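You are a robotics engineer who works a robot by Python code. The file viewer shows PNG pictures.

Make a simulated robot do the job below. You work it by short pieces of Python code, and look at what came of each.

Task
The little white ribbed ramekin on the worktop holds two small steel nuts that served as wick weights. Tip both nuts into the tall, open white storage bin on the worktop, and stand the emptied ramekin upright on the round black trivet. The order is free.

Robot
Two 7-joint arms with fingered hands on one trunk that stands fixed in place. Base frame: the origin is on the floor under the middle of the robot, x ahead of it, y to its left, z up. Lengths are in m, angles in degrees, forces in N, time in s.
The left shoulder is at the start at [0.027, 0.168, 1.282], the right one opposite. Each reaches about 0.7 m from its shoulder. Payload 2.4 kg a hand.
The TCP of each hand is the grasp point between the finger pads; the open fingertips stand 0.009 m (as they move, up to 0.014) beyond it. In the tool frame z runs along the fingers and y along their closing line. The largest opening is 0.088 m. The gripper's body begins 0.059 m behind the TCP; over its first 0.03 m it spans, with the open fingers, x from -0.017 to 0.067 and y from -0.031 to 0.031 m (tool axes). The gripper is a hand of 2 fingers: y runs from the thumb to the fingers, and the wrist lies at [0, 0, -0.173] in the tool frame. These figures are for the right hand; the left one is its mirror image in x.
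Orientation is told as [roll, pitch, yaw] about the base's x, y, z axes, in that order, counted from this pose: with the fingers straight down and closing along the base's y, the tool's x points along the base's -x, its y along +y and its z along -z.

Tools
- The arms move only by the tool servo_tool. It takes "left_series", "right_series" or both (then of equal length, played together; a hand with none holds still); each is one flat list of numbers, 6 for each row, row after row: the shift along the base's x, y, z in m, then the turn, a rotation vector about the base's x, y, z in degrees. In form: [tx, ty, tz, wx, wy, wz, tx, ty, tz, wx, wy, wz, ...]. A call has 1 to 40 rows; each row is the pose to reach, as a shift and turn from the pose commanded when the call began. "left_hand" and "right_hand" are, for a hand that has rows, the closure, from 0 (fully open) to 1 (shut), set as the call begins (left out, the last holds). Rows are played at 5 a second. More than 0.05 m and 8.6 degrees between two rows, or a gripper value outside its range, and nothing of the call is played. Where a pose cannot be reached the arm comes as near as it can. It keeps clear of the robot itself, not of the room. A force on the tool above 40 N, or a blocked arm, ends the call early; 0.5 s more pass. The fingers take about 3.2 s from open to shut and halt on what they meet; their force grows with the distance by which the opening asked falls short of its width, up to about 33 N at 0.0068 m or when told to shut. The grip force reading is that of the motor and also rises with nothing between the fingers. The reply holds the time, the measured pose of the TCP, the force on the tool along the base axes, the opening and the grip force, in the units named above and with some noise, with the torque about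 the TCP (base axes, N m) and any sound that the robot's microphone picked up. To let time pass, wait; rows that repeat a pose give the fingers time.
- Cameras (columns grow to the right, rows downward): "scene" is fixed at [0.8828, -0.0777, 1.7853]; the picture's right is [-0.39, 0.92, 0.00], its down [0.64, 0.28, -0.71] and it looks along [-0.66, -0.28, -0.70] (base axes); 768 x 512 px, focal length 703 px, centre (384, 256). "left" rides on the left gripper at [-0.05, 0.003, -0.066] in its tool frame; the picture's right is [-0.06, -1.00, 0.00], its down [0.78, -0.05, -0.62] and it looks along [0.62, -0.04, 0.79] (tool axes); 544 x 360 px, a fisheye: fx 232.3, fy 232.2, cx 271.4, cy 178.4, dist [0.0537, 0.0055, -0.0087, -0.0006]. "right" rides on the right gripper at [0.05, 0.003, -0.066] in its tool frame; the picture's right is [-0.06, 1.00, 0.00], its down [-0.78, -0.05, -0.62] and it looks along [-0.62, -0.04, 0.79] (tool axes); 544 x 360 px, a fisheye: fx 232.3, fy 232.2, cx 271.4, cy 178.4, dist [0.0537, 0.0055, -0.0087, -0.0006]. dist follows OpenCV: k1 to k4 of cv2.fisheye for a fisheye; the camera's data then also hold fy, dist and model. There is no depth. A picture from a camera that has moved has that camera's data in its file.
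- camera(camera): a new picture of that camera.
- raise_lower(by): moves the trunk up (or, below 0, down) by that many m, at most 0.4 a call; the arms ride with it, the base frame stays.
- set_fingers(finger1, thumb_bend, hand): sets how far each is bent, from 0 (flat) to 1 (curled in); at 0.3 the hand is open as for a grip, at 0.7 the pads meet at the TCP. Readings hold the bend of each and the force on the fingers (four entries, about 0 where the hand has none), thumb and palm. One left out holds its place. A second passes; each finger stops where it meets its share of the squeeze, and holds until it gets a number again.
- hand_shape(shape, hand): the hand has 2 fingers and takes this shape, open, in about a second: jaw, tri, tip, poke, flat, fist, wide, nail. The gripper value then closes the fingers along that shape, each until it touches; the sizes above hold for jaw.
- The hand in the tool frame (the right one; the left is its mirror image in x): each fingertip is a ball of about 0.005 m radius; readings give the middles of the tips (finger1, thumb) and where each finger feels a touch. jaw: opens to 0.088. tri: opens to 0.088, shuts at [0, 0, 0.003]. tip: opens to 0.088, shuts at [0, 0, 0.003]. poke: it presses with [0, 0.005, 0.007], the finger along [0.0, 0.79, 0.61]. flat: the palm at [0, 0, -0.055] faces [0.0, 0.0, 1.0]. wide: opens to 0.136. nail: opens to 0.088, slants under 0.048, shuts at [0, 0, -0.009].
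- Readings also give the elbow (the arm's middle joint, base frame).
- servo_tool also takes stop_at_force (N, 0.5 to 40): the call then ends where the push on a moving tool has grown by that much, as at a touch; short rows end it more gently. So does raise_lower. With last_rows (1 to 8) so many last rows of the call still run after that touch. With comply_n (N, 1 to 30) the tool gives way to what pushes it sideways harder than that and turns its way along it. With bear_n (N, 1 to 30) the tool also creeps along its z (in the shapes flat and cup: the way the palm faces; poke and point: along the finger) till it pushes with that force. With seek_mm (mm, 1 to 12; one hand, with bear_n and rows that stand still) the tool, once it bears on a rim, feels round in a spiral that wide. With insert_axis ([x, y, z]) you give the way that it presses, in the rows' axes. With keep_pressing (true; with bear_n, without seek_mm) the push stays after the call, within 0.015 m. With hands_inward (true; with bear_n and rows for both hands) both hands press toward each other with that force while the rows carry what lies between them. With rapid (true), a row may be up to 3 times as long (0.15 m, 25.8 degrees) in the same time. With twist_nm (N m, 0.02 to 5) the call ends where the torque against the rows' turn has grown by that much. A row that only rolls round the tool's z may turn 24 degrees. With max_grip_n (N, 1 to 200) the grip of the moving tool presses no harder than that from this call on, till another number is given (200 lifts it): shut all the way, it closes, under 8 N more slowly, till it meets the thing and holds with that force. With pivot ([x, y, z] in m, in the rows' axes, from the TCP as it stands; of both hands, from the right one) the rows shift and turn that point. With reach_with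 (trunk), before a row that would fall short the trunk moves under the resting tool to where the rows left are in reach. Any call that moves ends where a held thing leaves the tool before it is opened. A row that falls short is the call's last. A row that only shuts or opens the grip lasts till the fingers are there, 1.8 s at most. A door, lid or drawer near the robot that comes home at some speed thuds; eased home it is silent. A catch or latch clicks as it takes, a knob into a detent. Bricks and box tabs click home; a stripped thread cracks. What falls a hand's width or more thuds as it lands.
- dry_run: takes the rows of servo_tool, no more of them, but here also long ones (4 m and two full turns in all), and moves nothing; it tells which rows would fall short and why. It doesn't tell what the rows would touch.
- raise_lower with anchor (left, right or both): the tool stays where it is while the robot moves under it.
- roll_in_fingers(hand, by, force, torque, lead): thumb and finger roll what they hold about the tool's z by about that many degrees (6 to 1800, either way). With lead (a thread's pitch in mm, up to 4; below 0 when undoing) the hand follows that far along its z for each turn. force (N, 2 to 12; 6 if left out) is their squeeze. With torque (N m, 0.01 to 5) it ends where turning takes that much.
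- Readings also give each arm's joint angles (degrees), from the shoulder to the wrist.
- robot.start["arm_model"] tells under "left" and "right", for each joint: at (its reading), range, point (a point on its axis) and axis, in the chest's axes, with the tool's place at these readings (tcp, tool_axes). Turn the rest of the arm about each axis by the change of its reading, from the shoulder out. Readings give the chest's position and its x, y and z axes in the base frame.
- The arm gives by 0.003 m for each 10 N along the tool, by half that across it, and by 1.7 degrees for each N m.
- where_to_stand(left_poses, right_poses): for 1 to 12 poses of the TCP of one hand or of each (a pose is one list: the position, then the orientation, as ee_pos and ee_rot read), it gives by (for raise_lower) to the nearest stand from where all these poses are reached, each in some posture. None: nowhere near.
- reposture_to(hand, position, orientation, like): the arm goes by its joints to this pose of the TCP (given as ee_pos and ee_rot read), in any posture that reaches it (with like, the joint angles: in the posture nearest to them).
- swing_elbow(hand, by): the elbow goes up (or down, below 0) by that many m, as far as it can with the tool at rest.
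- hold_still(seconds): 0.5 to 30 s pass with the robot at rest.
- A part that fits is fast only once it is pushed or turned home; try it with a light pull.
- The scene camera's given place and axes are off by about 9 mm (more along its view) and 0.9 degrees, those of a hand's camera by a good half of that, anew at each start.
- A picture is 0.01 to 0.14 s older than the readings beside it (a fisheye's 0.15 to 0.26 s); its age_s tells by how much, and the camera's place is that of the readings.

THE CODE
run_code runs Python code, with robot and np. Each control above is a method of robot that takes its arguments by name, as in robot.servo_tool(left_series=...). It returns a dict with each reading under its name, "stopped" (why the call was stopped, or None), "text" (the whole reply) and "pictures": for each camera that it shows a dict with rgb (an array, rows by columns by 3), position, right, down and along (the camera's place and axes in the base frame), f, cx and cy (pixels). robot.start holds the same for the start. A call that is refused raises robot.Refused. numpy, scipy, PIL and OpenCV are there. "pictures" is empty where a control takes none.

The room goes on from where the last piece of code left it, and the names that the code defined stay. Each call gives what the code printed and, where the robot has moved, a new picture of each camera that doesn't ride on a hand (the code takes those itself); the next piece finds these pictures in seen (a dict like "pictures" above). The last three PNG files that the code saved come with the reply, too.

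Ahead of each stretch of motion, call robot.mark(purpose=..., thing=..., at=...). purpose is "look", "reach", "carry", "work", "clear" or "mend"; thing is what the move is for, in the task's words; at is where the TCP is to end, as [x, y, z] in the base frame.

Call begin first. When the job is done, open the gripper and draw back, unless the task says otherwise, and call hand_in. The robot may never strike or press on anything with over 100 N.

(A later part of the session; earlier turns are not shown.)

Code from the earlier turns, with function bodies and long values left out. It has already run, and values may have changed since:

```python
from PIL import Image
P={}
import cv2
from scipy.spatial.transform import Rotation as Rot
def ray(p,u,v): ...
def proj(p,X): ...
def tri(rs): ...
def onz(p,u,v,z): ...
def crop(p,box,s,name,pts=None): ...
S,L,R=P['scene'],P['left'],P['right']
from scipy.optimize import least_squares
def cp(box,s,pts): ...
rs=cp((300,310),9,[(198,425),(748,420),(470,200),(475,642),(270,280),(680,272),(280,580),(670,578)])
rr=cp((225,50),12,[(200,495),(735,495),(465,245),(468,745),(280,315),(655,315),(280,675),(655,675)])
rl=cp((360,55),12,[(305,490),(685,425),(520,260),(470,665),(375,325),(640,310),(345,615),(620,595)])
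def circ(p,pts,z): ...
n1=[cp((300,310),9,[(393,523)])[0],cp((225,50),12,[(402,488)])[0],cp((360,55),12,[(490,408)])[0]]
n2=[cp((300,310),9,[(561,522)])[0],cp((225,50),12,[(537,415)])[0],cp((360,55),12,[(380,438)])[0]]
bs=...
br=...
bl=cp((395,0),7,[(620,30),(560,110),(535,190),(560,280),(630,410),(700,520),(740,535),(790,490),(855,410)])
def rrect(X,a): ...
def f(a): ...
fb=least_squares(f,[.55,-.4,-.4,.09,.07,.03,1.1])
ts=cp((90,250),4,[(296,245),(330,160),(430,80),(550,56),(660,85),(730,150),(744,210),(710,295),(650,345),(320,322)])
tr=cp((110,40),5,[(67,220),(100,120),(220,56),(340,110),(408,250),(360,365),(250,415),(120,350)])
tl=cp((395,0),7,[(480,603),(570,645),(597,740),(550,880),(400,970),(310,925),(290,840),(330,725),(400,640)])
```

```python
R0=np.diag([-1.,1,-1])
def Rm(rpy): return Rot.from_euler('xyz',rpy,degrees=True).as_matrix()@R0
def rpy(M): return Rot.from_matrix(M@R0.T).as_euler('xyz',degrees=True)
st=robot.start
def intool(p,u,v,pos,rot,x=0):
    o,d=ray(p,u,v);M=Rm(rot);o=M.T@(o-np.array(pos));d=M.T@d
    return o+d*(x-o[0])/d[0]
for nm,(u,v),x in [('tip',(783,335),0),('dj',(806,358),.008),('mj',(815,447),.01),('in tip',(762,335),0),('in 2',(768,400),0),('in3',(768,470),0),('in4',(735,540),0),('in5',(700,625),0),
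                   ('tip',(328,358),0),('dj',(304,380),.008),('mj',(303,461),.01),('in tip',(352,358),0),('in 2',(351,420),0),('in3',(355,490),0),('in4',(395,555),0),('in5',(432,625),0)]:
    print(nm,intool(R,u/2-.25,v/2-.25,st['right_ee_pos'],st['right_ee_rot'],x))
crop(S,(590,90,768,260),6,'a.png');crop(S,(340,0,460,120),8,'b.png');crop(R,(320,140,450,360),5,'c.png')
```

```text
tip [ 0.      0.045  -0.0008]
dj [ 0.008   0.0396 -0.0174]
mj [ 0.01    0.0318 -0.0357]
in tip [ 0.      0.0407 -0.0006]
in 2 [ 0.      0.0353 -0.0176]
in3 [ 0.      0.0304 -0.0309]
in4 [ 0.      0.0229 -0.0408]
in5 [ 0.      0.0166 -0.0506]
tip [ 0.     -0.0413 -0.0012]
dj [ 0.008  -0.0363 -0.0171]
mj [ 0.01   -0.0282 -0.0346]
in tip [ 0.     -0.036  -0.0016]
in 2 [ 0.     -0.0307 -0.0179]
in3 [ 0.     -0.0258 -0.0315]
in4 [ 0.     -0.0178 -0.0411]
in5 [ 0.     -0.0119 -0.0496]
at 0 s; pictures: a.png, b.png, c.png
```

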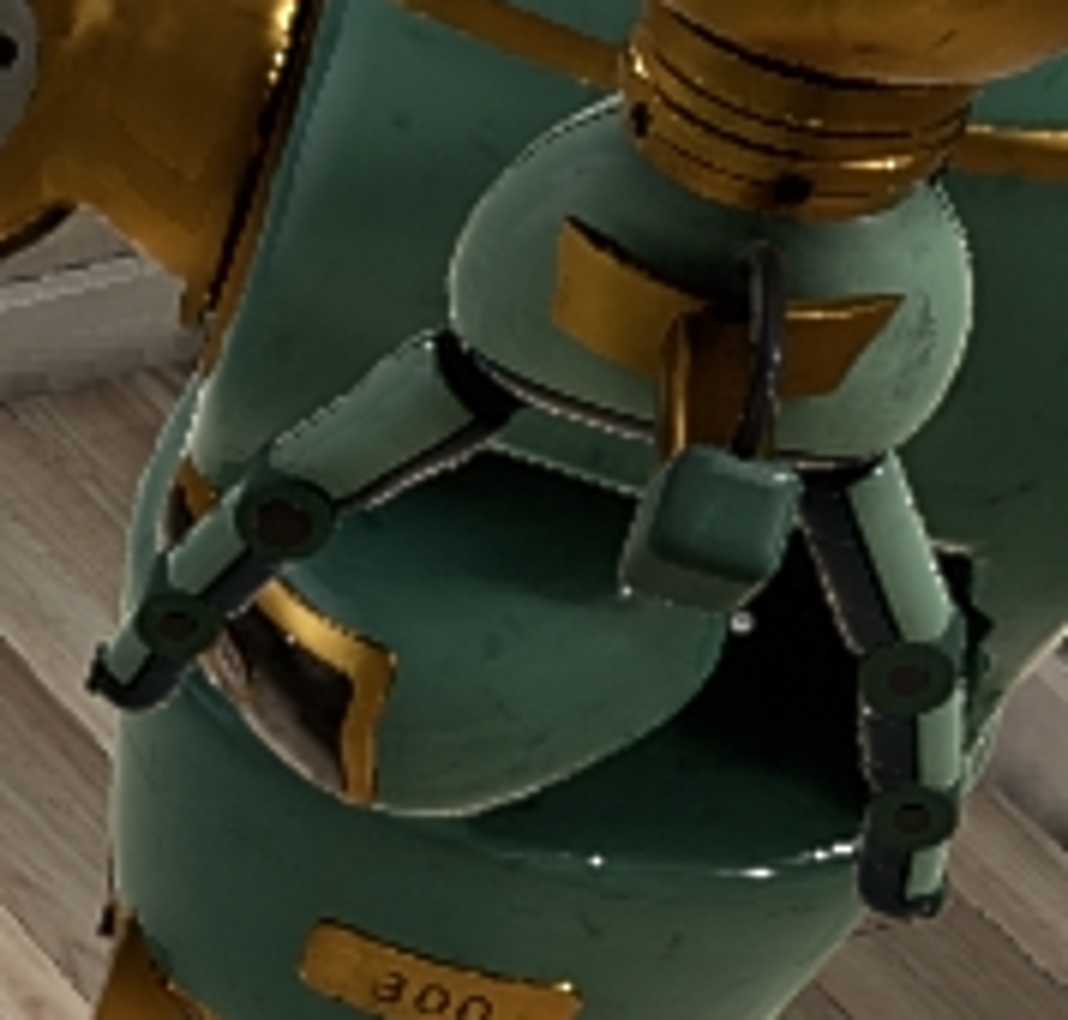

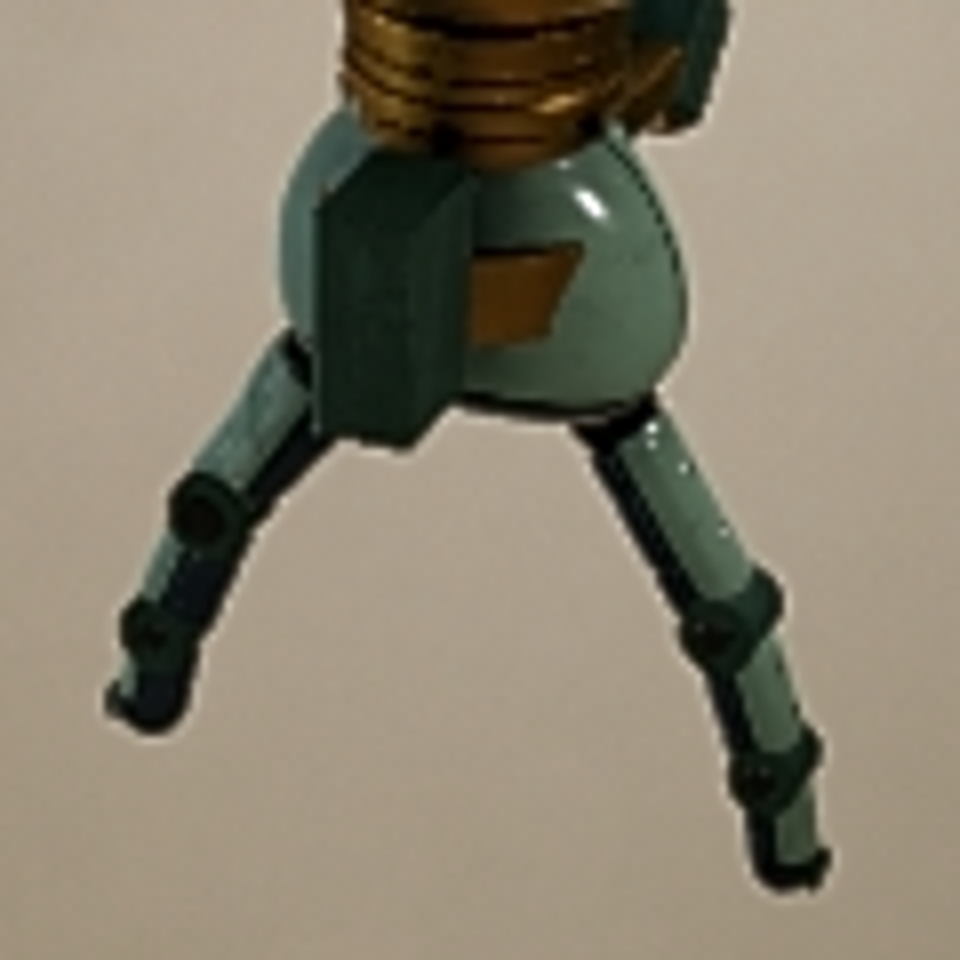

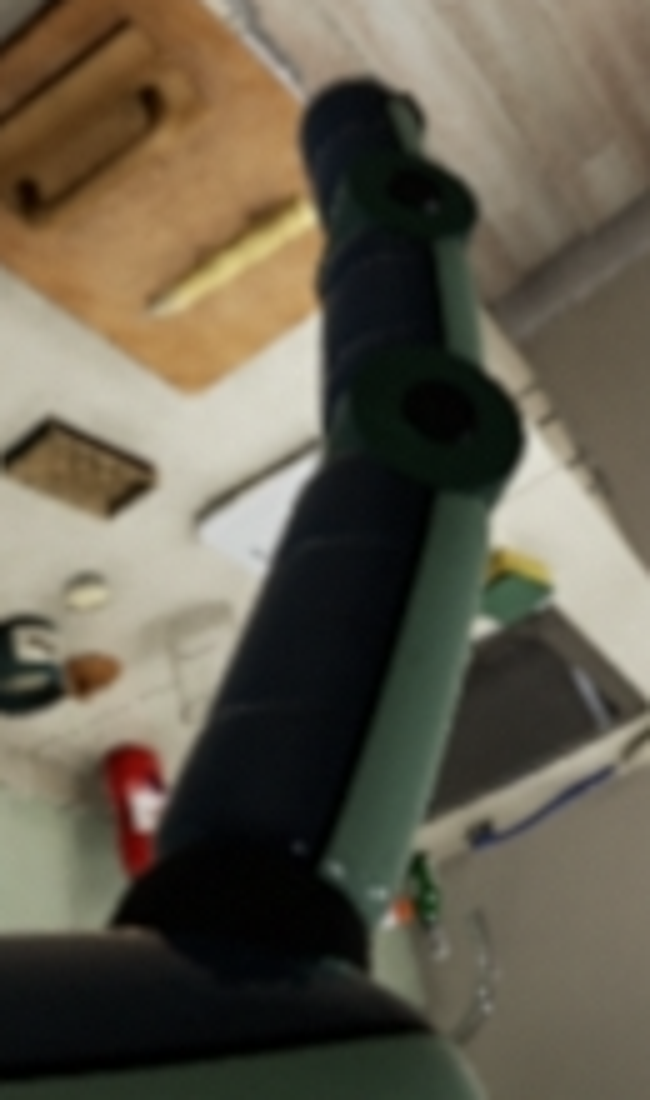

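```python
AM=st['arm_model']['right']
def fk(q,chest=None):
    cpos,cax=chest or (np.array(st['chest position']),np.array(st['chest axes']).T)
    Rr=np.eye(3);t=np.zeros(3);pts=[]
    for i in range(7):
        p=np.array(AM['point'][i]);a=np.array(AM['axis'][i]);a=a/np.linalg.norm(a)
        pts.append(Rr@p+t)
        Ri=Rot.from_rotvec(a*np.radians(q[i]-AM['at'][i])).as_matrix()
        t=t+Rr@(p-Ri@p);Rr=Rr@Ri
    return cpos+cax@(Rr@np.array(AM['tcp'])+t),cax@Rr@np.array(AM['tool_axes']).T,[cpos+cax@p for p in pts]
q0=np.array(st['right_joint angles']);print(fk(q0)[:2])
rng=np.array(AM['range'])
def ik(p,M,qi):
    def f(q):
        a,B,_=fk(q)
        return np.r_[(a-p)*1000,Rot.from_matrix(B@M.T).as_rotvec()*300,(q-qi)*.02,.6*((q-rng.mean(1))/(np.ptp(rng,axis=1)/2))**4]
    s=least_squares(f,np.clip(qi,rng[:,0]+.1,rng[:,1]-.1),bounds=(rng[:,0],rng[:,1]));return s.x,np.linalg.norm(s.fun[:6])
def Rz(d): return Rot.from_euler('z',d,degrees=True).as_matrix()
def Rx(d): return Rot.from_euler('x',d,degrees=True).as_matrix()
def Ry(d): return Rot.from_euler('y',d,degrees=True).as_matrix()
RAM=np.array([.314,-.370,.946]);BIN=np.array([.531,-.4635,1.113]);TRV=np.array([.286,-.616,.92])
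# ramekin frame: origin rim centre, x forward, y left, z up.  side=+1 pinch left wall
def grasp(side,camup,a=35,depth=.018,rw=.041):
    G=Ry(-a)@R0@(Rz(180) if camup else np.eye(3))
    return np.array([0,side*rw,-depth]),G
def tool(c,B,g): return c+B@g[0],B@g[1]
def pourpose(lip,az,tilt,phi,g):
    d=np.array([np.cos(np.radians(phi)),np.sin(np.radians(phi)),0])  # lip direction in ramekin frame
    B=Rz(az)@Rot.from_rotvec(np.cross([0,0,1],d)*np.radians(tilt)).as_matrix()
    return tool(lip-B@d*.045,B,g)
def rows_from(poses,p0,M0):
    return [float(x) for p,M in poses for x in np.r_[p-p0,Rot.from_matrix(M@M0.T).as_rotvec(degrees=True)]]
def interp(A,B,n):
    w=Rot.from_matrix(B[1]@A[1].T).as_rotvec()
    return [(A[0]+(B[0]-A[0])*s,Rot.from_rotvec(w*s).as_matrix()@A[1]) for s in np.arange(1,n+1)/n]
start=(np.array(st['right_ee_pos']),Rm(st['right_ee_rot']))
for camup in (0,1):
  for side in (1,-1):
    g=grasp(side,camup)
    G=tool(RAM,Rz(-35),g)
    path=interp(start,(G[0]+[0,0,.08],G[1]),6)+[G]; names=['']*6+['grasp']
    path+=[tool(RAM+[.03,-.01,.25],Rz(-35),g)];names+=['lift']
    for t in (0,30,60,90,115,135):
        path.append(pourpose(BIN+[0,0,.08-.05*t/135],-30-side*30*t/135,t,-side*60,g));names.append(f't{t}')
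    for t in (90,45,0):
        path.append(pourpose(BIN+[0,0,.08-.05*t/135],-30-side*30*t/135,t,-side*60,g));names.append('')
    path+=[tool(TRV+[0,0,.25],Rz(-60),g),tool(TRV+[0,0,.045],Rz(-60),g)];names+=['','place']
    q=q0.copy();print('camup',camup,'side',side)
    for nm,(p,M) in zip(names,path):
        q,e=ik(p,M,q)
        if nm: print('  ',nm,q.round(0),round(e,1),'elbow',fk(q)[2][3].round(2),'wrist',fk(q)[2][5].round(2),'z',M[:,2].round(2))
    try: print(robot.dry_run(right_series=rows_from(path,*start))['text'])
    except Exception as e: print(e)
```

```text
(array([ 0.2212, -0.3436,  1.3473]), array([[-1.    , -0.0004,  0.0022],
       [-0.0003,  1.    ,  0.0004],
       [-0.0022,  0.0004, -1.    ]]))
camup 0 side 1
   grasp [   0.   62.  -29.  113. -164.   68.  171.] 0.0 elbow [ 0.05 -0.4   1.14] wrist [ 0.26 -0.28  1.07] z [ 0.47 -0.33 -0.82]
   lift [  35.   73.  -16.  125. -126.  102.  156.] 0.0 elbow [ 0.1  -0.42  1.22] wrist [ 0.29 -0.29  1.32] z [ 0.47 -0.33 -0.82]
   t0 [  71.   43.  -38.   64. -143.   85.  123.] 0.0 elbow [ 0.23 -0.34  1.23] wrist [ 0.47 -0.33  1.32] z [ 0.5  -0.29 -0.82]
   t30 [  83.   38.  -29.   37. -128.   86.  121.] 0.0 elbow [ 0.25 -0.32  1.27] wrist [ 0.47 -0.41  1.35] z [ 0.51  0.1  -0.85]
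   t60 [  93.   39.  -18.   12. -117.   83.  118.] 16.8 elbow [ 0.24 -0.33  1.31] wrist [ 0.44 -0.48  1.34] z [ 0.61  0.44 -0.66]
   t90 [ 85.  45.  -4.  12. -99.  81. 124.] 31.9 elbow [ 0.22 -0.36  1.29] wrist [ 0.4  -0.53  1.29] z [ 0.75  0.6  -0.29]
   t115 [ 73.  47.  10.  12. -82.  79. 127.] 36.7 elbow [ 0.21 -0.37  1.25] wrist [ 0.37 -0.55  1.22] z [0.82 0.56 0.09]
   t135 [ 63.  46.  22.  12. -67.  77. 127.] 38.7 elbow [ 0.2  -0.37  1.22] wrist [ 0.36 -0.55  1.16] z [0.82 0.43 0.38]
   place [   5.   47.   19.   67. -157.   61.  126.] 0.0 elbow [ 0.06 -0.37  1.11] wrist [ 0.27 -0.51  1.09] z [ 0.29 -0.5  -0.82]
right hand would fall short: row 11, 12, 13, 14, 15, 16 (row 11: the arm is stretched; short by 0.02 m and 16.0 degrees; another posture of the arm reaches the last pose; with reach_with the robot looks for a place from which the rows are in reach)
right fingertips at the last pose, as now bent (base frame): [[0.364, -0.571, 0.945], [0.279, -0.62, 0.946]]
camup 0 side -1
   grasp [ 109.   99. -147.  116. -151.   44.  172.] 42.7 elbow [ 0.01 -0.44  1.25] wrist [ 0.2  -0.37  1.1 ] z [ 0.47 -0.33 -0.82]
   lift [ 127.  101. -112.  125. -118.   86.  148.] 0.0 elbow [ 0.01 -0.44  1.26] wrist [ 0.24 -0.36  1.32] z [ 0.47 -0.33 -0.82]
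   t0 [ 108.   70. -107.   63.  -99.   59.  116.] 0.0 elbow [ 0.14 -0.41  1.31] wrist [ 0.39 -0.47  1.32] z [ 0.5  -0.29 -0.82]
   t30 [ 109.   49. -112.   37. -104.   77.   93.] 0.0 elbow [ 0.22 -0.35  1.33] wrist [ 0.45 -0.44  1.35] z [ 0.17 -0.49 -0.85]
   t60 [ 102.   29. -117.   12. -114.   82.   73.] 15.9 elbow [ 0.27 -0.28  1.31] wrist [ 0.5  -0.38  1.34] z [-0.07 -0.75 -0.66]
   t90 [  96.   22. -126.   12. -129.   84.   66.] 29.9 elbow [ 0.29 -0.25  1.29] wrist [ 0.53 -0.32  1.29] z [-0.15 -0.95 -0.29]
   t115 [  89.   17. -133.   12. -143.   84.   63.] 34.1 elbow [ 0.29 -0.23  1.25] wrist [ 0.53 -0.28  1.22] z [-0.08 -0.99  0.09]
   t135 [  82.   15. -140.   12. -153.   85.   62.] 36.0 elbow [ 0.29 -0.22  1.22] wrist [ 0.52 -0.27  1.16] z [ 0.04 -0.93  0.38]
   place [ 44.  58. -63.   2. -70.  35.  82.] 54.9 elbow [ 0.15 -0.38  1.17] wrist [ 0.22 -0.6   1.07] z [ 0.29 -0.5  -0.82]
right hand would fall short: row 7, 8, 11, 12, 13, 14, 15, 16 (row 7: joint 3, 7 at its end (1 is at the shoulder); short by 0.067 m and 0.0 degrees; another posture of the arm reaches the last pose; with reach_with the robot looks for a place from which the rows are in reach)
right fingertips at the last pose, as now bent (base frame): [[0.293, -0.612, 0.945], [0.208, -0.661, 0.946]]
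camup 1 side 1
   grasp [ -66.  137.    2.  116. -164.   45.   65.] 21.1 elbow [ 0.22 -0.35  1.33] wrist [ 0.26 -0.29  1.09] z [ 0.47 -0.33 -0.82]
   lift [ -10.  136.   -6.  125. -104.   43.    4.] 0.0 elbow [ 0.09 -0.36  1.46] wrist [ 0.29 -0.29  1.32] z [ 0.47 -0.33 -0.82]
   t0 [-55. 141.  28.  64. -74.  44. -42.] 0.0 elbow [ 0.22 -0.33  1.38] wrist [ 0.47 -0.33  1.32] z [ 0.5  -0.29 -0.82]
   t30 [-66. 138.  48.  37. -45.  60. -61.] 0.0 elbow [ 0.23 -0.33  1.35] wrist [ 0.47 -0.41  1.35] z [ 0.51  0.1  -0.85]
   t60 [-66. 142.   1.  23.  34.  70. -74.] 18.9 elbow [ 0.24 -0.33  1.34] wrist [ 0.44 -0.48  1.34] z [ 0.61  0.44 -0.66]
   t90 [-66. 134.   0.  30.  60.  72. -75.] 37.8 elbow [ 0.21 -0.36  1.33] wrist [ 0.4  -0.53  1.29] z [ 0.75  0.6  -0.29]
   t115 [-66. 128.   0.  41.  82.  75. -79.] 52.2 elbow [ 0.19 -0.38  1.32] wrist [ 0.36 -0.54  1.24] z [0.82 0.56 0.09]
   t135 [-66. 124.   0.  51.  99.  80. -83.] 68.3 elbow [ 0.18 -0.39  1.31] wrist [ 0.34 -0.54  1.19] z [0.82 0.43 0.38]
   place [ -66.  114.    0.   73. -124.   17.   19.] 14.1 elbow [ 0.14 -0.41  1.3 ] wrist [ 0.26 -0.5   1.1 ] z [ 0.29 -0.5  -0.82]
right hand would fall short: row 7, 11, 12, 13, 14, 15, 16, 19 (row 7: joint 1, 5 at its end (1 is at the shoulder); short by 0.021 m and 0.0 degrees; another posture of the arm reaches the last pose; with reach_with the robot looks for a place from which the rows are in reach)
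right fingertips at the last pose, as now bent (base frame): [[0.28, -0.62, 0.945], [0.364, -0.571, 0.946]]
camup 1 side -1
   grasp [ -15.   83.  -28.  113. -164.   49.    8.] 0.1 elbow [ 0.04 -0.43  1.23] wrist [ 0.21 -0.35  1.07] z [ 0.47 -0.33 -0.82]
   lift [  20.  120.  -30.  125. -106.   51.  -17.] 0.0 elbow [ 0.01 -0.41  1.41] wrist [ 0.24 -0.36  1.32] z [ 0.47 -0.33 -0.82]
   t0 [-44. 123.  16.  63. -67.  40. -67.] 0.1 elbow [ 0.15 -0.39  1.37] wrist [ 0.39 -0.47  1.32] z [ 0.5  -0.29 -0.82]
   t30 [-59. 139.  21.  37. -64.  64. -88.] 0.0 elbow [ 0.22 -0.33  1.36] wrist [ 0.45 -0.44  1.35] z [ 0.17 -0.49 -0.85]
   t60 [-66. 147.  30.  32. -90.  78. -96.] 23.0 elbow [ 0.25 -0.3   1.35] wrist [ 0.49 -0.38  1.34] z [-0.07 -0.75 -0.66]
   t90 [ -66.  147.   35.   48. -119.   88.  -98.] 54.9 elbow [ 0.25 -0.3   1.35] wrist [ 0.5  -0.32  1.3 ] z [-0.15 -0.95 -0.29]
   t115 [ -66.  147.   31.   62. -137.   95. -102.] 82.1 elbow [ 0.25 -0.3   1.35] wrist [ 0.48 -0.29  1.25] z [-0.08 -0.99  0.09]
   t135 [ -66.  147.   25.   71. -150.  100. -106.] 104.8 elbow [ 0.25 -0.3   1.35] wrist [ 0.46 -0.28  1.21] z [ 0.04 -0.93  0.38]
   place [   2.   88.  -46.   67. -119.   24.  -19.] 0.0 elbow [ 0.05 -0.44  1.25] wrist [ 0.2  -0.55  1.09] z [ 0.29 -0.5  -0.82]
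right hand would fall short: row 11, 12, 13, 14, 15, 16 (row 11: joint 1, 2 at its end (1 is at the shoulder); short by 0.024 m and 27.0 degrees; another posture of the arm reaches the last pose; with reach_with the robot looks for a place from which the rows are in reach)
right fingertips at the last pose, as now bent (base frame): [[0.209, -0.661, 0.945], [0.293, -0.612, 0.946]]
at 0 s; pictures: scene
```

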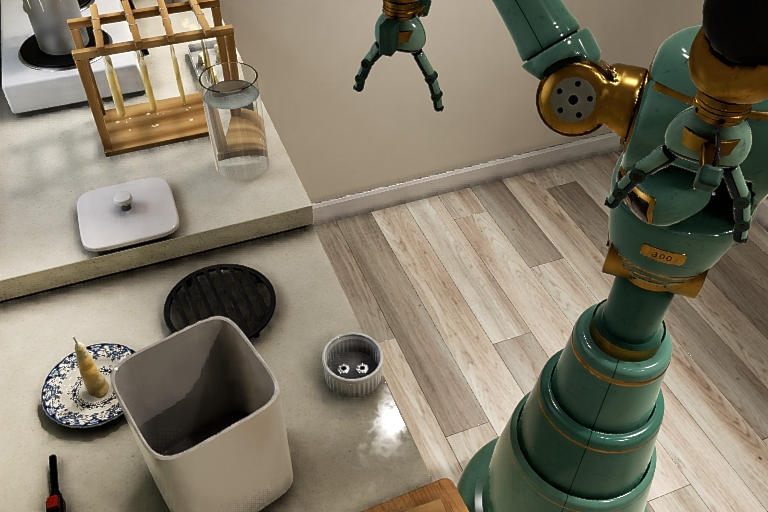

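```python
A_=40
g=grasp(-1,1,a=A_,depth=.015)
th=np.linspace(0,2*np.pi,72,endpoint=False)
rim_r=np.c_[.045*np.cos(th),.045*np.sin(th),0*th];base_r=np.c_[.041*np.cos(th),.041*np.sin(th),0*th-.045]
def handM(az,el,roll): return Rz(az)@Ry(-el)@Rx(roll)@Ry(-90)@R0@Rz(180)
print(np.abs(handM(0,A_-90,0)-g[1]).max())
def ramof(p,M,g):
    B=M@g[1].T;return p-B@g[0],B
def pour(s,g,az=-32,e1=18,r1=-138,clr=.03):
    M=handM(az,A_-90+(e1+90-A_)*s,r1*s)
    c,B=ramof(np.zeros(3),M,g);n=B[:,2]
    rim=c+rim_r@B.T;base=c+base_r@B.T
    tilt=np.degrees(np.arccos(np.clip(n[2],-1,1)))
    lip=rim[np.argmin(rim[:,2])]
    w=np.clip(tilt/80,0,1);w=w*w*(3-2*w)
    ref=c*(1-w)+lip*w+.008*n
    back=.035*(1-w)*np.array([-.866,.5])
    p=np.r_[BIN[:2]+back-ref[:2],0]
    p[2]=BIN[2]+clr+.012*(1-w)-min(rim[:,2].min(),base[:,2].min())
    return (p,M),tilt
for azg in (-35,-45,-55):
    G=tool(RAM,Rz(azg),g)
    path=interp(start,(G[0]+[0,0,.07],G[1]),8)+[G]; names=['']*8+['grasp']
    path+=[tool(RAM+[.04,-.02,.24],Rz(azg),g)];names+=['lift']
    for s in list(np.linspace(0,1,7))+[.66,.33,0]:
        P_,t=pour(s,g);path.append(P_);names.append(f't{t:.0f}')
    path+=[tool(TRV+[0.03,0.03,.25],Rz(-55),g),tool(TRV+[0,0,.045],Rz(-55),g)];names+=['over','place']
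    q=q0.copy();print(azg)
    for nm,(p,M) in zip(names,path):
        q,e=ik(p,M,q)
        if nm and (azg==-45 or nm=='grasp'): print('  ',nm,p.round(3),q.round(0),round(e,1),'elbow',fk(q)[2][3].round(2),'wrist',fk(q)[2][5].round(2),'cam z',(p+M@[.067,0,-.07]).round(3))
    print(robot.dry_run(right_series=rows_from(path,*start))['text'])
```

```text
3.3306690738754696e-16
-35
   grasp [ 0.29  -0.404  0.931] [ -28.   40.   16.  114. -164.   59.  -43.] 8.7 elbow [-0.05 -0.35  1.09] wrist [ 0.2  -0.35  1.07] cam z [ 0.296 -0.407  1.028]
right hand would fall short: row 9, 13, 15, 16, 17, 18, 19, 20 (row 9: joint 5 at its end (1 is at the shoulder); short by 0.065 m and 0.0 degrees; another posture of the arm reaches the last pose; with reach_with the robot looks for a place from which the rows are in reach)
right fingertips at the last pose, as now bent (base frame): [[0.213, -0.668, 0.948], [0.293, -0.611, 0.949]]
-45
   grasp [ 0.285 -0.399  0.931] [  29.   84.  -74.  116. -164.   60.   22.] 17.4 elbow [ 0.06 -0.43  1.24] wrist [ 0.22 -0.32  1.07] cam z [ 0.289 -0.403  1.028]
   lift [ 0.325 -0.419  1.171] [  49.  102.  -47.  127. -123.   76.  -10.] 0.0 elbow [ 0.01 -0.44  1.32] wrist [ 0.25 -0.34  1.3 ] cam z [ 0.329 -0.423  1.268]
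   t0 [ 0.479 -0.481  1.185] [  69.   69.  -50.   77. -125.   74.  -54.] 0.0 elbow [ 0.14 -0.41  1.25] wrist [ 0.38 -0.42  1.32] cam z [ 0.484 -0.484  1.282]
   t20 [ 0.496 -0.5    1.208] [  71.   70.  -54.   77. -131.   63.  -75.] 0.0 elbow [ 0.14 -0.41  1.26] wrist [ 0.38 -0.43  1.32] cam z [ 0.496 -0.469  1.3  ]
   t42 [ 0.521 -0.519  1.224] [  73.   69.  -58.   72. -139.   50.  -93.] 0.0 elbow [ 0.15 -0.41  1.26] wrist [ 0.39 -0.44  1.3 ] cam z [ 0.512 -0.456  1.298]
   t64 [ 0.54  -0.517  1.231] [  73.   68.  -63.   71. -155.   40. -101.] 0.0 elbow [ 0.15 -0.41  1.25] wrist [ 0.4  -0.43  1.28] cam z [ 0.521 -0.431  1.273]
   t88 [ 0.542 -0.488  1.228] [  40.   39.   10.   76. -164.   38. -172.] 35.2 elbow [ 0.18 -0.34  1.14] wrist [ 0.38 -0.43  1.25] cam z [ 0.518 -0.394  1.232]
   t111 [ 0.539 -0.451  1.227] [  34.   53.   -4.   82. -164.   30. -172.] 78.1 elbow [ 0.14 -0.38  1.16] wrist [ 0.37 -0.42  1.25] cam z [ 0.515 -0.365  1.191]
   t134 [ 0.533 -0.42   1.212] [  43.   69.  -26.   87. -164.   30. -172.] 147.6 elbow [ 0.12 -0.41  1.21] wrist [ 0.36 -0.41  1.27] cam z [ 0.514 -0.355  1.143]
   t87 [ 0.542 -0.489  1.228] [  55.   65.  -39.   76. -164.   39. -127.] 34.0 elbow [ 0.15 -0.4   1.22] wrist [ 0.39 -0.42  1.27] cam z [ 0.518 -0.395  1.233]
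   t41 [ 0.52  -0.519  1.224] [  58.   62.  -30.   72. -146.   56. -103.] 0.0 elbow [ 0.16 -0.4   1.22] wrist [ 0.39 -0.44  1.3 ] cam z [ 0.511 -0.457  1.298]
   t0 [ 0.479 -0.481  1.185] [  55.   61.  -24.   77. -137.   82.  -61.] 0.0 elbow [ 0.16 -0.4   1.22] wrist [ 0.38 -0.42  1.32] cam z [ 0.484 -0.484  1.282]
   over [ 0.282 -0.61   1.155] [   6.   54.   46.   92. -153.   93.  -73.] 0.0 elbow [ 0.06 -0.4   1.14] wrist [ 0.22 -0.52  1.29] cam z [ 0.286 -0.615  1.252]
   place [ 0.252 -0.64   0.95 ] [  -4.   40.   44.   69. -154.   55.  -80.] 0.0 elbow [ 0.03 -0.36  1.09] wrist [ 0.19 -0.55  1.08] cam z [ 0.256 -0.645  1.047]
right hand would fall short: row 9, 13, 15, 16, 17, 18, 19, 20 (row 9: joint 5 at its end (1 is at the shoulder); short by 0.037 m and 1.0 degrees; another posture of the arm reaches the last pose; with reach_with the robot looks for a place from which the rows are in reach)
right fingertips at the last pose, as now bent (base frame): [[0.213, -0.668, 0.948], [0.293, -0.611, 0.949]]
-55
   grasp [ 0.28  -0.394  0.931] [ -66.  124.    0.  119. -163.   58.   70.] 15.2 elbow [ 0.18 -0.39  1.31] wrist [ 0.21 -0.31  1.08] cam z [ 0.284 -0.399  1.028]
right hand would fall short: row 9, 13, 15, 16, 17, 18, 19, 20 (row 9: joint 1, 5 at its end (1 is at the shoulder); short by 0.015 m and 0.0 degrees; another posture of the arm reaches the last pose; with reach_with the robot looks for a place from which the rows are in reach)
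right fingertips at the last pose, as now bent (base frame): [[0.213, -0.668, 0.948], [0.293, -0.611, 0.949]]
at 0 s; pictures: scene
```

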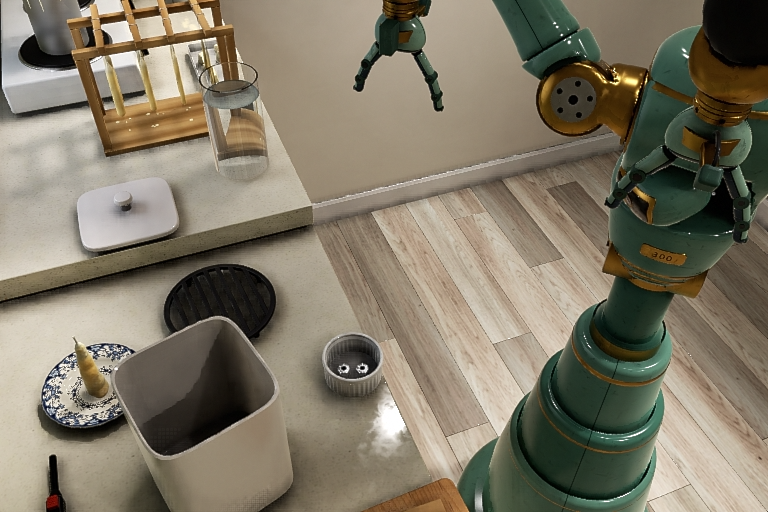

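```python
def ease(n,ramp=.25):
    t=(np.arange(n)+.5)/n;v=np.minimum(1,np.minimum(t,1-t)/ramp);v=np.sin(v*np.pi/2);return np.cumsum(v)/v.sum()
def approach(azg,n,h=.075):
    G=tool(RAM,Rz(azg),g);out=[]
    for s in ease(n,.2):
        M=Rz(azg)@Ry(-A_*s)@Rz(-azg)@Rz((180+azg)*s)@R0
        out.append((start[0]+(G[0]+[0,0,h]-start[0])*s,M))
    assert np.abs(out[-1][1]-G[1]).max()<1e-6
    return out,G
for azg,az0,az1,azp in ((-10,-10,15,-40),(0,-5,25,-35),(10,0,35,-30)):
    path,G=approach(azg,10); path+=[G];names=['']*10+['grasp']
    path+=[tool(RAM+[.04,-.02,.24],Rz(azg),g)];names+=['lift']
    for s in list(np.linspace(0,1,7))+[.66,.33,0]:
        P_,t=pour(s,g,az=az0+(az1-az0)*s);path.append(P_);names.append(f't{t:.0f}')
    path+=[tool(TRV+[0.03,0.03,.25],Rz(azp),g),tool(TRV+[0,0,.045],Rz(azp),g)];names+=['over','place']
    q=q0.copy();print(azg)
    for nm,(p,M) in zip(names,path):
        q,e=ik(p,M,q)
        if nm: print('  ',nm,p.round(3),q.round(0),round(e,1),'elbow',fk(q)[2][3].round(2),'wrist',fk(q)[2][5].round(2),'cam',(p+M@[.067,0,-.07]).round(3))
    print(robot.dry_run(right_series=rows_from(path,*start))['text'])
```

```text
-10
   grasp [ 0.307 -0.41   0.931] [ 102.   94. -147.  107. -164.   22.  -11.] 17.7 elbow [ 0.03 -0.44  1.26] wrist [ 0.2  -0.4   1.08] cam [ 0.313 -0.411  1.028]
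   lift [ 0.347 -0.43   1.171] [ 119.  105. -107.  116. -107.   65.  -66.] 0.0 elbow [-0.01 -0.43  1.25] wrist [ 0.24 -0.41  1.3 ] cam [ 0.353 -0.431  1.268]
   t0 [ 0.494 -0.486  1.185] [ 106.   71. -103.   65.  -89.   53.  -85.] 0.0 elbow [ 0.14 -0.41  1.3 ] wrist [ 0.38 -0.47  1.32] cam [ 0.5   -0.487  1.282]
   t20 [ 0.52  -0.499  1.208] [ 101.   69.  -97.   58.  -82.   43. -121.] 0.0 elbow [ 0.15 -0.41  1.3 ] wrist [ 0.39 -0.49  1.32] cam [ 0.507 -0.471  1.3  ]
   t42 [ 0.552 -0.508  1.224] [  91.   63.  -82.   44.  -69.   37. -166.] 0.0 elbow [ 0.17 -0.4   1.28] wrist [ 0.4 -0.5  1.3] cam [ 0.513 -0.459  1.298]
   t64 [ 0.569 -0.5    1.231] [  73.   68.  -60.   62.  -90.   25. -172.] 37.7 elbow [ 0.15 -0.41  1.25] wrist [ 0.39 -0.47  1.28] cam [ 0.505 -0.441  1.273]
   t88 [ 0.555 -0.476  1.228] [ 104.   67. -121.   55. -144.  -23. -116.] 0.0 elbow [ 0.15 -0.41  1.29] wrist [ 0.38 -0.5   1.24] cam [ 0.477 -0.417  1.232]
   t111 [ 0.528 -0.45   1.227] [  89.   74. -104.   67. -126.  -29. -164.] 0.0 elbow [ 0.12 -0.42  1.27] wrist [ 0.36 -0.48  1.21] cam [ 0.452 -0.402  1.191]
   t134 [ 0.501 -0.432  1.212] [  27.   66.  -22.   69. -164.  -32. -172.] 8.0 elbow [ 0.1  -0.41  1.18] wrist [ 0.34 -0.48  1.16] cam [ 0.44  -0.402  1.143]
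   t87 [ 0.555 -0.477  1.228] [  93.   68. -103.   54. -164.  -21. -102.] 0.1 elbow [ 0.15 -0.41  1.28] wrist [ 0.38 -0.5   1.24] cam [ 0.478 -0.418  1.233]
   t41 [ 0.552 -0.508  1.224] [  96.   43. -147.    2. -164.  -50.  -17.] 18.8 elbow [ 0.24 -0.34  1.27] wrist [ 0.41 -0.52  1.3 ] cam [ 0.513 -0.459  1.298]
   t0 [ 0.494 -0.486  1.185] [  88.   47. -147.    2. -164.  -57.   34.] 106.8 elbow [ 0.22 -0.35  1.24] wrist [ 0.38 -0.54  1.25] cam [ 0.5   -0.487  1.282]
   over [ 0.29  -0.617  1.155] [  78.   71. -147.    2. -164.  -57.   42.] 116.5 elbow [ 0.12 -0.42  1.23] wrist [ 0.2  -0.66  1.23] cam [ 0.294 -0.621  1.252]
   place [ 0.26  -0.647  0.95 ] [  89.   85. -147.   59. -164.   -4.   21.] 1.4 elbow [ 0.06 -0.43  1.26] wrist [ 0.17 -0.58  1.08] cam [ 0.264 -0.651  1.047]
right hand would fall short: row 11, 14, 16, 17, 18, 19, 21, 22, 23, 24 (row 11: joint 3, 5 at its end (1 is at the shoulder); short by 0.024 m and 0.0 degrees; another posture of the arm reaches the last pose; with reach_with the robot looks for a place from which the rows are in reach)
right fingertips at the last pose, as now bent (base frame): [[0.229, -0.685, 0.948], [0.292, -0.609, 0.949]]
0
   grasp [ 0.314 -0.411  0.931] [ -42.   82.    0.  102. -153.   14.  -34.] 0.1 elbow [ 0.02 -0.43  1.23] wrist [ 0.2  -0.41  1.06] cam [ 0.32  -0.411  1.028]
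   lift [ 0.354 -0.431  1.171] [ 26. 116. -40. 110. -76.  30. -84.] 0.0 elbow [ 0.   -0.42  1.38] wrist [ 0.24 -0.43  1.3 ] cam [ 0.36  -0.431  1.268]
   t0 [ 0.497 -0.487  1.185] [  73.   66.  -50.   61. -104.   66.  -96.] 0.0 elbow [ 0.15 -0.41  1.26] wrist [ 0.39 -0.48  1.32] cam [ 0.503 -0.487  1.282]
   t20 [ 0.525 -0.497  1.208] [  74.   63.  -46.   52.  -98.   58. -134.] 0.0 elbow [ 0.17 -0.4   1.26] wrist [ 0.39 -0.5   1.32] cam [ 0.509 -0.471  1.3  ]
   t42 [ 0.558 -0.504  1.224] [  75.   58.  -41.   42.  -90.   50. -172.] 10.7 elbow [ 0.19 -0.39  1.25] wrist [ 0.4  -0.51  1.31] cam [ 0.513 -0.459  1.298]
   t64 [ 0.573 -0.495  1.231] [  71.   68.  -57.   66.  -90.   27. -172.] 65.0 elbow [ 0.15 -0.41  1.25] wrist [ 0.39 -0.46  1.29] cam [ 0.503 -0.444  1.273]
   t88 [ 0.556 -0.472  1.228] [  99.   62. -120.   42. -152.  -39. -106.] 0.0 elbow [ 0.17 -0.39  1.29] wrist [ 0.39 -0.52  1.24] cam [ 0.471 -0.425  1.232]
   t111 [ 0.526 -0.45   1.227] [  90.   71. -108.   55. -141.  -43. -147.] 0.0 elbow [ 0.14 -0.41  1.27] wrist [ 0.36 -0.51  1.21] cam [ 0.443 -0.416  1.191]
   t134 [ 0.496 -0.438  1.212] [  50.   70.  -57.   57. -151.  -51. -172.] 0.1 elbow [ 0.12 -0.41  1.22] wrist [ 0.35 -0.51  1.16] cam [ 0.431 -0.419  1.143]
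   t87 [ 0.557 -0.473  1.228] [  94.   63. -107.   41. -164.  -38. -100.] 0.0 elbow [ 0.17 -0.4   1.28] wrist [ 0.39 -0.52  1.24] cam [ 0.472 -0.426  1.233]
   t41 [ 0.558 -0.504  1.224] [  96.   43. -146.    2. -164.  -54.  -20.] 4.8 elbow [ 0.24 -0.34  1.28] wrist [ 0.41 -0.52  1.3 ] cam [ 0.513 -0.459  1.298]
   t0 [ 0.497 -0.487  1.185] [  88.   47. -147.    2. -164.  -60.   30.] 96.4 elbow [ 0.22 -0.35  1.25] wrist [ 0.39 -0.54  1.25] cam [ 0.503 -0.487  1.282]
   over [ 0.292 -0.62   1.155] [  80.   71. -147.    2. -164.  -60.   38.] 106.0 elbow [ 0.12 -0.42  1.24] wrist [ 0.2  -0.66  1.24] cam [ 0.298 -0.623  1.252]
   place [ 0.262 -0.65   0.95 ] [  78.   85. -136.   56. -162.   -9.   15.] 0.0 elbow [ 0.06 -0.43  1.25] wrist [ 0.17 -0.59  1.08] cam [ 0.268 -0.653  1.047]
right hand would fall short: row 11, 13, 14, 15, 16, 17, 18, 19, 20, 21, 22, 23, 24 (row 11: joint 7 at its end (1 is at the shoulder); short by 0.014 m and 0.0 degrees; another posture of the arm reaches the last pose; with reach_with the robot looks for a place from which the rows are in reach)
right fingertips at the last pose, as now bent (base frame): [[0.236, -0.689, 0.948], [0.291, -0.609, 0.949]]
10
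   grasp [ 0.321 -0.41   0.931] [  16.   88.  -64.   96. -129.    2.  -59.] 0.3 elbow [ 0.05 -0.44  1.25] wrist [ 0.21 -0.43  1.06] cam [ 0.327 -0.409  1.028]
   lift [ 0.361 -0.43   1.171] [  45.  106.  -49.  105.  -73.   43. -101.] 0.0 elbow [ 0.   -0.43  1.33] wrist [ 0.25 -0.45  1.3 ] cam [ 0.367 -0.429  1.268]
   t0 [ 0.501 -0.487  1.185] [  78.   66.  -56.   56.  -97.   65. -105.] 0.0 elbow [ 0.16 -0.4   1.26] wrist [ 0.39 -0.49  1.32] cam [ 0.507 -0.487  1.282]
   t20 [ 0.53  -0.495  1.208] [  79.   60.  -51.   43.  -90.   59. -146.] 0.0 elbow [ 0.18 -0.39  1.27] wrist [ 0.4  -0.51  1.32] cam [ 0.511 -0.47   1.3  ]
   t42 [ 0.564 -0.498  1.224] [  72.   58.  -38.   47.  -90.   53. -172.] 31.6 elbow [ 0.18 -0.39  1.25] wrist [ 0.4  -0.5   1.31] cam [ 0.514 -0.459  1.298]
   t64 [ 0.577 -0.489  1.231] [  69.   69.  -54.   70.  -90.   29. -172.] 92.3 elbow [ 0.14 -0.41  1.25] wrist [ 0.39 -0.45  1.29] cam [ 0.501 -0.447  1.273]
   t88 [ 0.557 -0.468  1.228] [  90.   50. -119.   13. -152.  -62.  -98.] 2.8 elbow [ 0.22 -0.36  1.26] wrist [ 0.4  -0.53  1.24] cam [ 0.466 -0.435  1.232]
   t111 [ 0.524 -0.451  1.227] [  80.   47. -112.    2. -141.  -77. -126.] 8.3 elbow [ 0.22 -0.35  1.23] wrist [ 0.38 -0.54  1.21] cam [ 0.437 -0.43   1.191]
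   t134 [ 0.492 -0.444  1.212] [  72.   48. -105.    2. -132.  -88. -154.] 7.3 elbow [ 0.21 -0.35  1.21] wrist [ 0.36 -0.54  1.16] cam [ 0.424 -0.437  1.143]
   t87 [ 0.558 -0.469  1.228] [  90.   49. -125.   12. -147.  -62.  -97.] 3.5 elbow [ 0.22 -0.36  1.26] wrist [ 0.4  -0.53  1.24] cam [ 0.468 -0.435  1.233]
   t41 [ 0.563 -0.498  1.224] [ 102.   46. -147.   12. -163.  -54.  -27.] 6.2 elbow [ 0.22 -0.35  1.29] wrist [ 0.41 -0.52  1.3 ] cam [ 0.514 -0.46   1.298]
   t0 [ 0.501 -0.487  1.185] [  89.   47. -147.    2. -164.  -62.   27.] 86.8 elbow [ 0.22 -0.35  1.25] wrist [ 0.39 -0.54  1.26] cam [ 0.507 -0.487  1.282]
   over [ 0.295 -0.622  1.155] [  81.   71. -147.    2. -164.  -62.   34.] 95.7 elbow [ 0.12 -0.42  1.24] wrist [ 0.2  -0.66  1.24] cam [ 0.301 -0.625  1.252]
   place [ 0.265 -0.652  0.95 ] [  73.   83. -135.   51. -155.  -16.    7.] 0.0 elbow [ 0.07 -0.43  1.25] wrist [ 0.17 -0.6   1.08] cam [ 0.271 -0.655  1.047]
right hand would fall short: row 13, 14, 15, 16, 17, 18, 19, 20, 21, 22, 23, 24 (row 13: joint 2, 7 at its end (1 is at the shoulder); short by 0.095 m and 6.0 degrees; another posture of the arm reaches the last pose; with reach_with the robot looks for a place from which the rows are in reach)
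right fingertips at the last pose, as now bent (base frame): [[0.243, -0.693, 0.948], [0.291, -0.608, 0.949]]
at 0 s; pictures: scene
```

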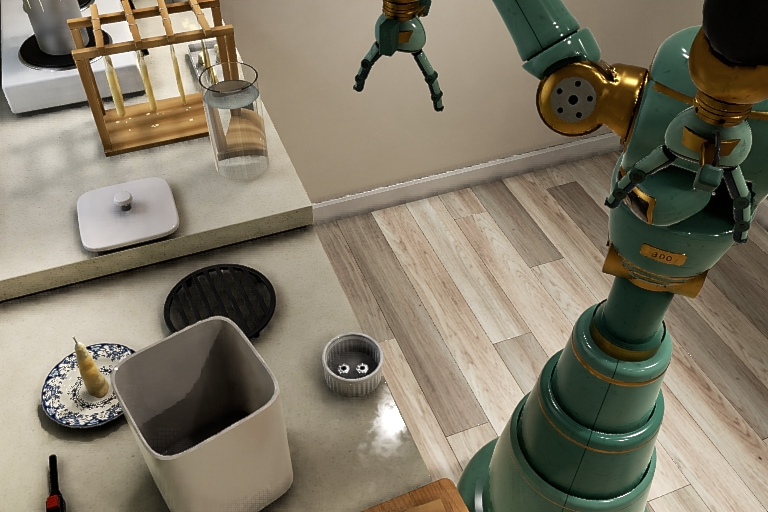

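```python
import time,itertools
PT=np.array(AM['point']);AX=np.array(AM['axis']);AX/=np.linalg.norm(AX,axis=1)[:,None];AT=np.array(AM['at'])
KK=np.array([[[0,-a[2],a[1]],[a[2],0,-a[0]],[-a[1],a[0],0]] for a in AX]);K2=KK@KK
CP=np.array(st['chest position']);CA=np.array(st['chest axes']).T;TA=np.array(AM['tool_axes']).T;TC=np.array(AM['tcp'])
def fkb(Q,dz=0):
    N=len(Q);Rr=np.tile(CA,(N,1,1));t=np.tile(CP+[0,0,dz],(N,1));ps=[];ax=[]
    d=np.radians(Q-AT)
    for i in range(7):
        p=Rr@PT[i]+t;ps.append(p);ax.append(Rr@AX[i])
        Rr=Rr@(np.eye(3)+np.sin(d[:,i])[:,None,None]*KK[i]+(1-np.cos(d[:,i]))[:,None,None]*K2[i]);t=p-Rr@PT[i]
    P_=Rr@TC+t;ps=np.stack(ps,1);ax=np.stack(ax,1)
    J=np.concatenate([np.cross(ax,P_[:,None]-ps),ax*.3],2).transpose(0,2,1)
    return P_,Rr@TA,J,ps
mid=rng.mean(1);half=np.ptp(rng,axis=1)/2
def track(Ps,Ms,qi,k=.02,dz=0):
    N,T=Ps.shape[:2];Q=np.tile(qi,(N,1)) if qi.ndim==1 else qi.copy();out=[];err=[]
    for t in range(T):
        for it in range(4):
            p,M,J,_=fkb(Q,dz)
            E=Ms[:,t]@M.transpose(0,2,1)
            w=.5*np.stack([E[:,2,1]-E[:,1,2],E[:,0,2]-E[:,2,0],E[:,1,0]-E[:,0,1]],1)
            e=np.c_[Ps[:,t]-p,w*.3]
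            Ji=J.transpose(0,2,1)@np.linalg.inv(J@J.transpose(0,2,1)+1e-5*np.eye(6))
            n0=-k*((Q-mid)/half)**3*(it<2)
            dq=(Ji@(e-(J@n0[...,None])[...,0])[...,None])[...,0]+n0
            dq=np.degrees(dq);dq*=np.minimum(1,20/np.abs(dq).max(1).clip(1e-9))[:,None]
            Q=np.clip(Q+dq,rng[:,0],rng[:,1])
        out.append(Q.copy());err.append(np.linalg.norm(e,axis=1))
    return np.stack(out,1),np.stack(err,1)
def pour2(s,g,side,phi,az0,az1,T=135,clr=.03):
    d=np.array([np.cos(np.radians(phi)),-side*np.sin(np.radians(phi)),0])
    B=Rz(az0+(az1-az0)*s)@Rot.from_rotvec(np.cross([0,0,1],d)*np.radians(T*s)).as_matrix()
    M=B@g[1];c=-B@g[0];n=B[:,2];rim=c+rim_r@B.T;base=c+base_r@B.T;lip=c+B@d*.045
    w=np.clip(T*s/85,0,1);w=w*w*(3-2*w)
    ref=c*(1-w)+lip*w+.008*n
    p=np.r_[BIN[:2]+(.04*(1-w)+.005)*np.array([-.866,.5])-ref[:2],0]
    p[2]=BIN[2]+clr+.005*(1-w)-min(rim[:,2].min(),base[:,2].min())
    return p,M
def appr(side,camup,a,azg,n=24,h=.075,S_=None):
    g=grasp(side,camup,a=a,depth=.015);G=tool(RAM,Rz(azg),g)
    return [(start[0]+(G[0]+[0,0,h]-start[0])*s,Rz(azg)@Ry(-a*s)@Rz(-azg)@Rz((180*camup+azg)*s)@R0) for s in (S_ if S_ is not None else np.arange(1,n+1)/n)],G,g
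t0=time.time()
C=[];PP=[]
for side,camup,a,azg in itertools.product((1,-1),(0,1),(20,30,40),(-90,-60,-30,-15,0,15,30,45,60)):
    path,G,g=appr(side,camup,a,azg);path+=interp(path[-1],G,4);C.append((side,camup,a,azg));PP.append(path)
Ps=np.array([[p for p,M in x] for x in PP]);Ms=np.array([[M for p,M in x] for x in PP])
Q,E=track(Ps,Ms,q0)
mar=(half-np.abs(Q-mid))[:,8:].min((1,2));sing=np.abs(Q[:,:,5]).min(1)
for i,c in enumerate(C):
    if mar[i]>8 and E[i].max()<.003: print(c,mar[i].round(),sing[i].round(),Q[i,-1].round())
print(time.time()-t0)
```

```text
(1, 0, 20, 0) 15.0 47.0 [  -4.   73.  -24.  112. -130.   53.  126.]
(1, 0, 20, 15) 16.0 41.0 [   6.   82.  -40.  111. -121.   41.  111.]
(1, 0, 20, 30) 18.0 36.0 [  13.   85.  -50.  109. -108.   36.   87.]
(1, 0, 20, 45) 20.0 35.0 [ 19.  87. -57. 106. -93.  35.  59.]
(1, 0, 20, 60) 22.0 40.0 [ 23.  87. -60. 101. -82.  40.  33.]
(1, 0, 30, -15) 11.0 45.0 [  -4.   72.  -29.  115. -152.   52.  155.]
(1, 0, 30, 0) 11.0 36.0 [  10.   83.  -50.  115. -149.   36.  149.]
(1, 0, 30, 15) 13.0 24.0 [  18.   87.  -62.  113. -138.   24.  128.]
(1, 0, 30, 30) 16.0 18.0 [  22.   89.  -67.  109. -105.   18.   83.]
(1, 0, 30, 45) 20.0 23.0 [ 30.  89. -74. 103. -70.  23.  36.]
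(1, 0, 30, 60) 23.0 34.0 [ 33.  88. -75.  97. -57.  34.   9.]
(1, 0, 40, 30) 15.0 3.0 [ 37.  90. -87. 107. -49.   3.  25.]
(1, 0, 40, 45) 20.0 19.0 [ 50.  89. -99.  99. -25.  19. -10.]
(1, 0, 40, 60) 24.0 35.0 [ 43.  87. -90.  91. -29.  35. -18.]
(1, 1, 20, -30) 17.0 70.0 [   6.   64.  -27.  109. -141.   70.  -26.]
(1, 1, 20, -15) 16.0 58.0 [  10.   73.  -38.  111. -135.   58.  -34.]
(1, 1, 20, 0) 15.0 47.0 [  16.   80.  -50.  112. -130.   47.  -47.]
(1, 1, 20, 15) 16.0 39.0 [  23.   84.  -60.  111. -121.   39.  -67.]
(1, 1, 20, 30) 17.0 34.0 [  29.   86.  -68.  109. -108.   34.  -92.]
(1, 1, 20, 45) 20.0 34.0 [  34.   87.  -73.  106.  -93.   34. -121.]
(1, 1, 20, 60) 22.0 39.0 [  38.   87.  -75.  101.  -81.   39. -147.]
(1, 1, 30, -30) 9.0 64.0 [   3.   67.  -32.  114. -155.   64.  -14.]
(1, 1, 30, -15) 11.0 49.0 [  11.   77.  -48.  115. -153.   49.  -17.]
(1, 1, 30, 0) 11.0 35.0 [  21.   84.  -62.  115. -150.   35.  -28.]
(1, 1, 30, 15) 13.0 23.0 [  30.   87.  -74.  113. -138.   23.  -51.]
(1, 1, 30, 30) 16.0 17.0 [  37.   89.  -82.  109. -105.   17.  -96.]
(1, 1, 30, 45) 20.0 22.0 [  46.   89.  -90.  103.  -70.   22. -144.]
(1, 1, 40, 30) 15.0 3.0 [  51.   90. -101.  107.  -47.    3. -156.]
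(-1, 0, 20, -30) 12.0 45.0 [   1.   85.  -38.  107. -131.   46.  159.]
(-1, 0, 20, -15) 20.0 39.0 [   6.   86.  -43.  103. -123.   39.  137.]
(-1, 0, 20, 0) 22.0 36.0 [  10.   85.  -44.   98. -110.   36.  110.]
(-1, 0, 20, 15) 24.0 38.0 [ 13.  82. -44.  92. -97.  38.  82.]
(-1, 0, 20, 30) 26.0 45.0 [ 15.  78. -41.  87. -89.  45.  58.]
(-1, 0, 20, 45) 28.0 55.0 [ 15.  73. -35.  81. -88.  55.  38.]
(-1, 0, 20, 60) 30.0 67.0 [ 17.  65. -27.  76. -92.  67.  21.]
(-1, 0, 30, -15) 10.0 29.0 [  21.   89.  -65.  107. -148.   29.  162.]
(-1, 0, 30, 0) 21.0 20.0 [  20.   89.  -63.  101. -127.   20.  128.]
(-1, 0, 30, 15) 24.0 19.0 [ 22.  87. -62.  94. -89.  19.  77.]
(-1, 0, 30, 30) 27.0 28.0 [ 25.  83. -60.  86. -67.  28.  41.]
(-1, 0, 30, 45) 29.0 42.0 [ 23.  78. -52.  79. -63.  42.  21.]
(-1, 0, 30, 60) 31.0 58.0 [ 22.  70. -41.  71. -70.  58.   8.]
(-1, 0, 40, 15) 22.0 5.0 [ 36.  88. -83.  93. -32.   5.  20.]
(-1, 0, 40, 30) 27.0 21.0 [ 39.  84. -82.  84. -25.  21.   2.]
(-1, 0, 40, 45) 30.0 38.0 [ 32.  79. -69.  74. -34.  38.  -3.]
(-1, 0, 40, 60) 32.0 56.0 [ 28.  71. -53.  64. -48.  56.  -8.]
(-1, 1, 20, -60) 16.0 64.0 [   6.   80.  -40.  112. -137.   64.   12.]
(-1, 1, 20, -30) 19.0 45.0 [  18.   86.  -56.  107. -131.   45.  -20.]
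(-1, 1, 20, -15) 21.0 38.0 [  23.   87.  -60.  103. -122.   38.  -42.]
(-1, 1, 20, 0) 24.0 34.0 [  26.   86.  -63.   98. -110.   34.  -69.]
(-1, 1, 20, 15) 26.0 36.0 [ 29.  84. -62.  92. -95.  36. -97.]
(-1, 1, 20, 30) 28.0 41.0 [  29.   81.  -59.   87.  -86.   41. -122.]
(-1, 1, 20, 45) 26.0 49.0 [  28.   76.  -53.   81.  -82.   49. -142.]
(-1, 1, 20, 60) 13.0 60.0 [  26.   70.  -44.   76.  -84.   60. -159.]
(-1, 1, 30, -60) 11.0 68.0 [   1.   77.  -37.  115. -152.   71.   20.]
(-1, 1, 30, -30) 10.0 42.0 [  20.   88.  -64.  111. -154.   42.    1.]
(-1, 1, 30, -15) 16.0 29.0 [  28.   89.  -72.  107. -148.   29.  -18.]
(-1, 1, 30, 0) 21.0 20.0 [  32.   89.  -75.  101. -127.   20.  -51.]
(-1, 1, 30, 15) 24.0 18.0 [  36.   87.  -77.   94.  -88.   18. -103.]
(-1, 1, 30, 30) 28.0 27.0 [  39.   84.  -76.   86.  -64.   27. -141.]
(-1, 1, 30, 45) 11.0 39.0 [  35.   79.  -68.   79.  -58.   39. -161.]
0.172637939453125
at 0 s; pictures: none, as the robot has not moved
```

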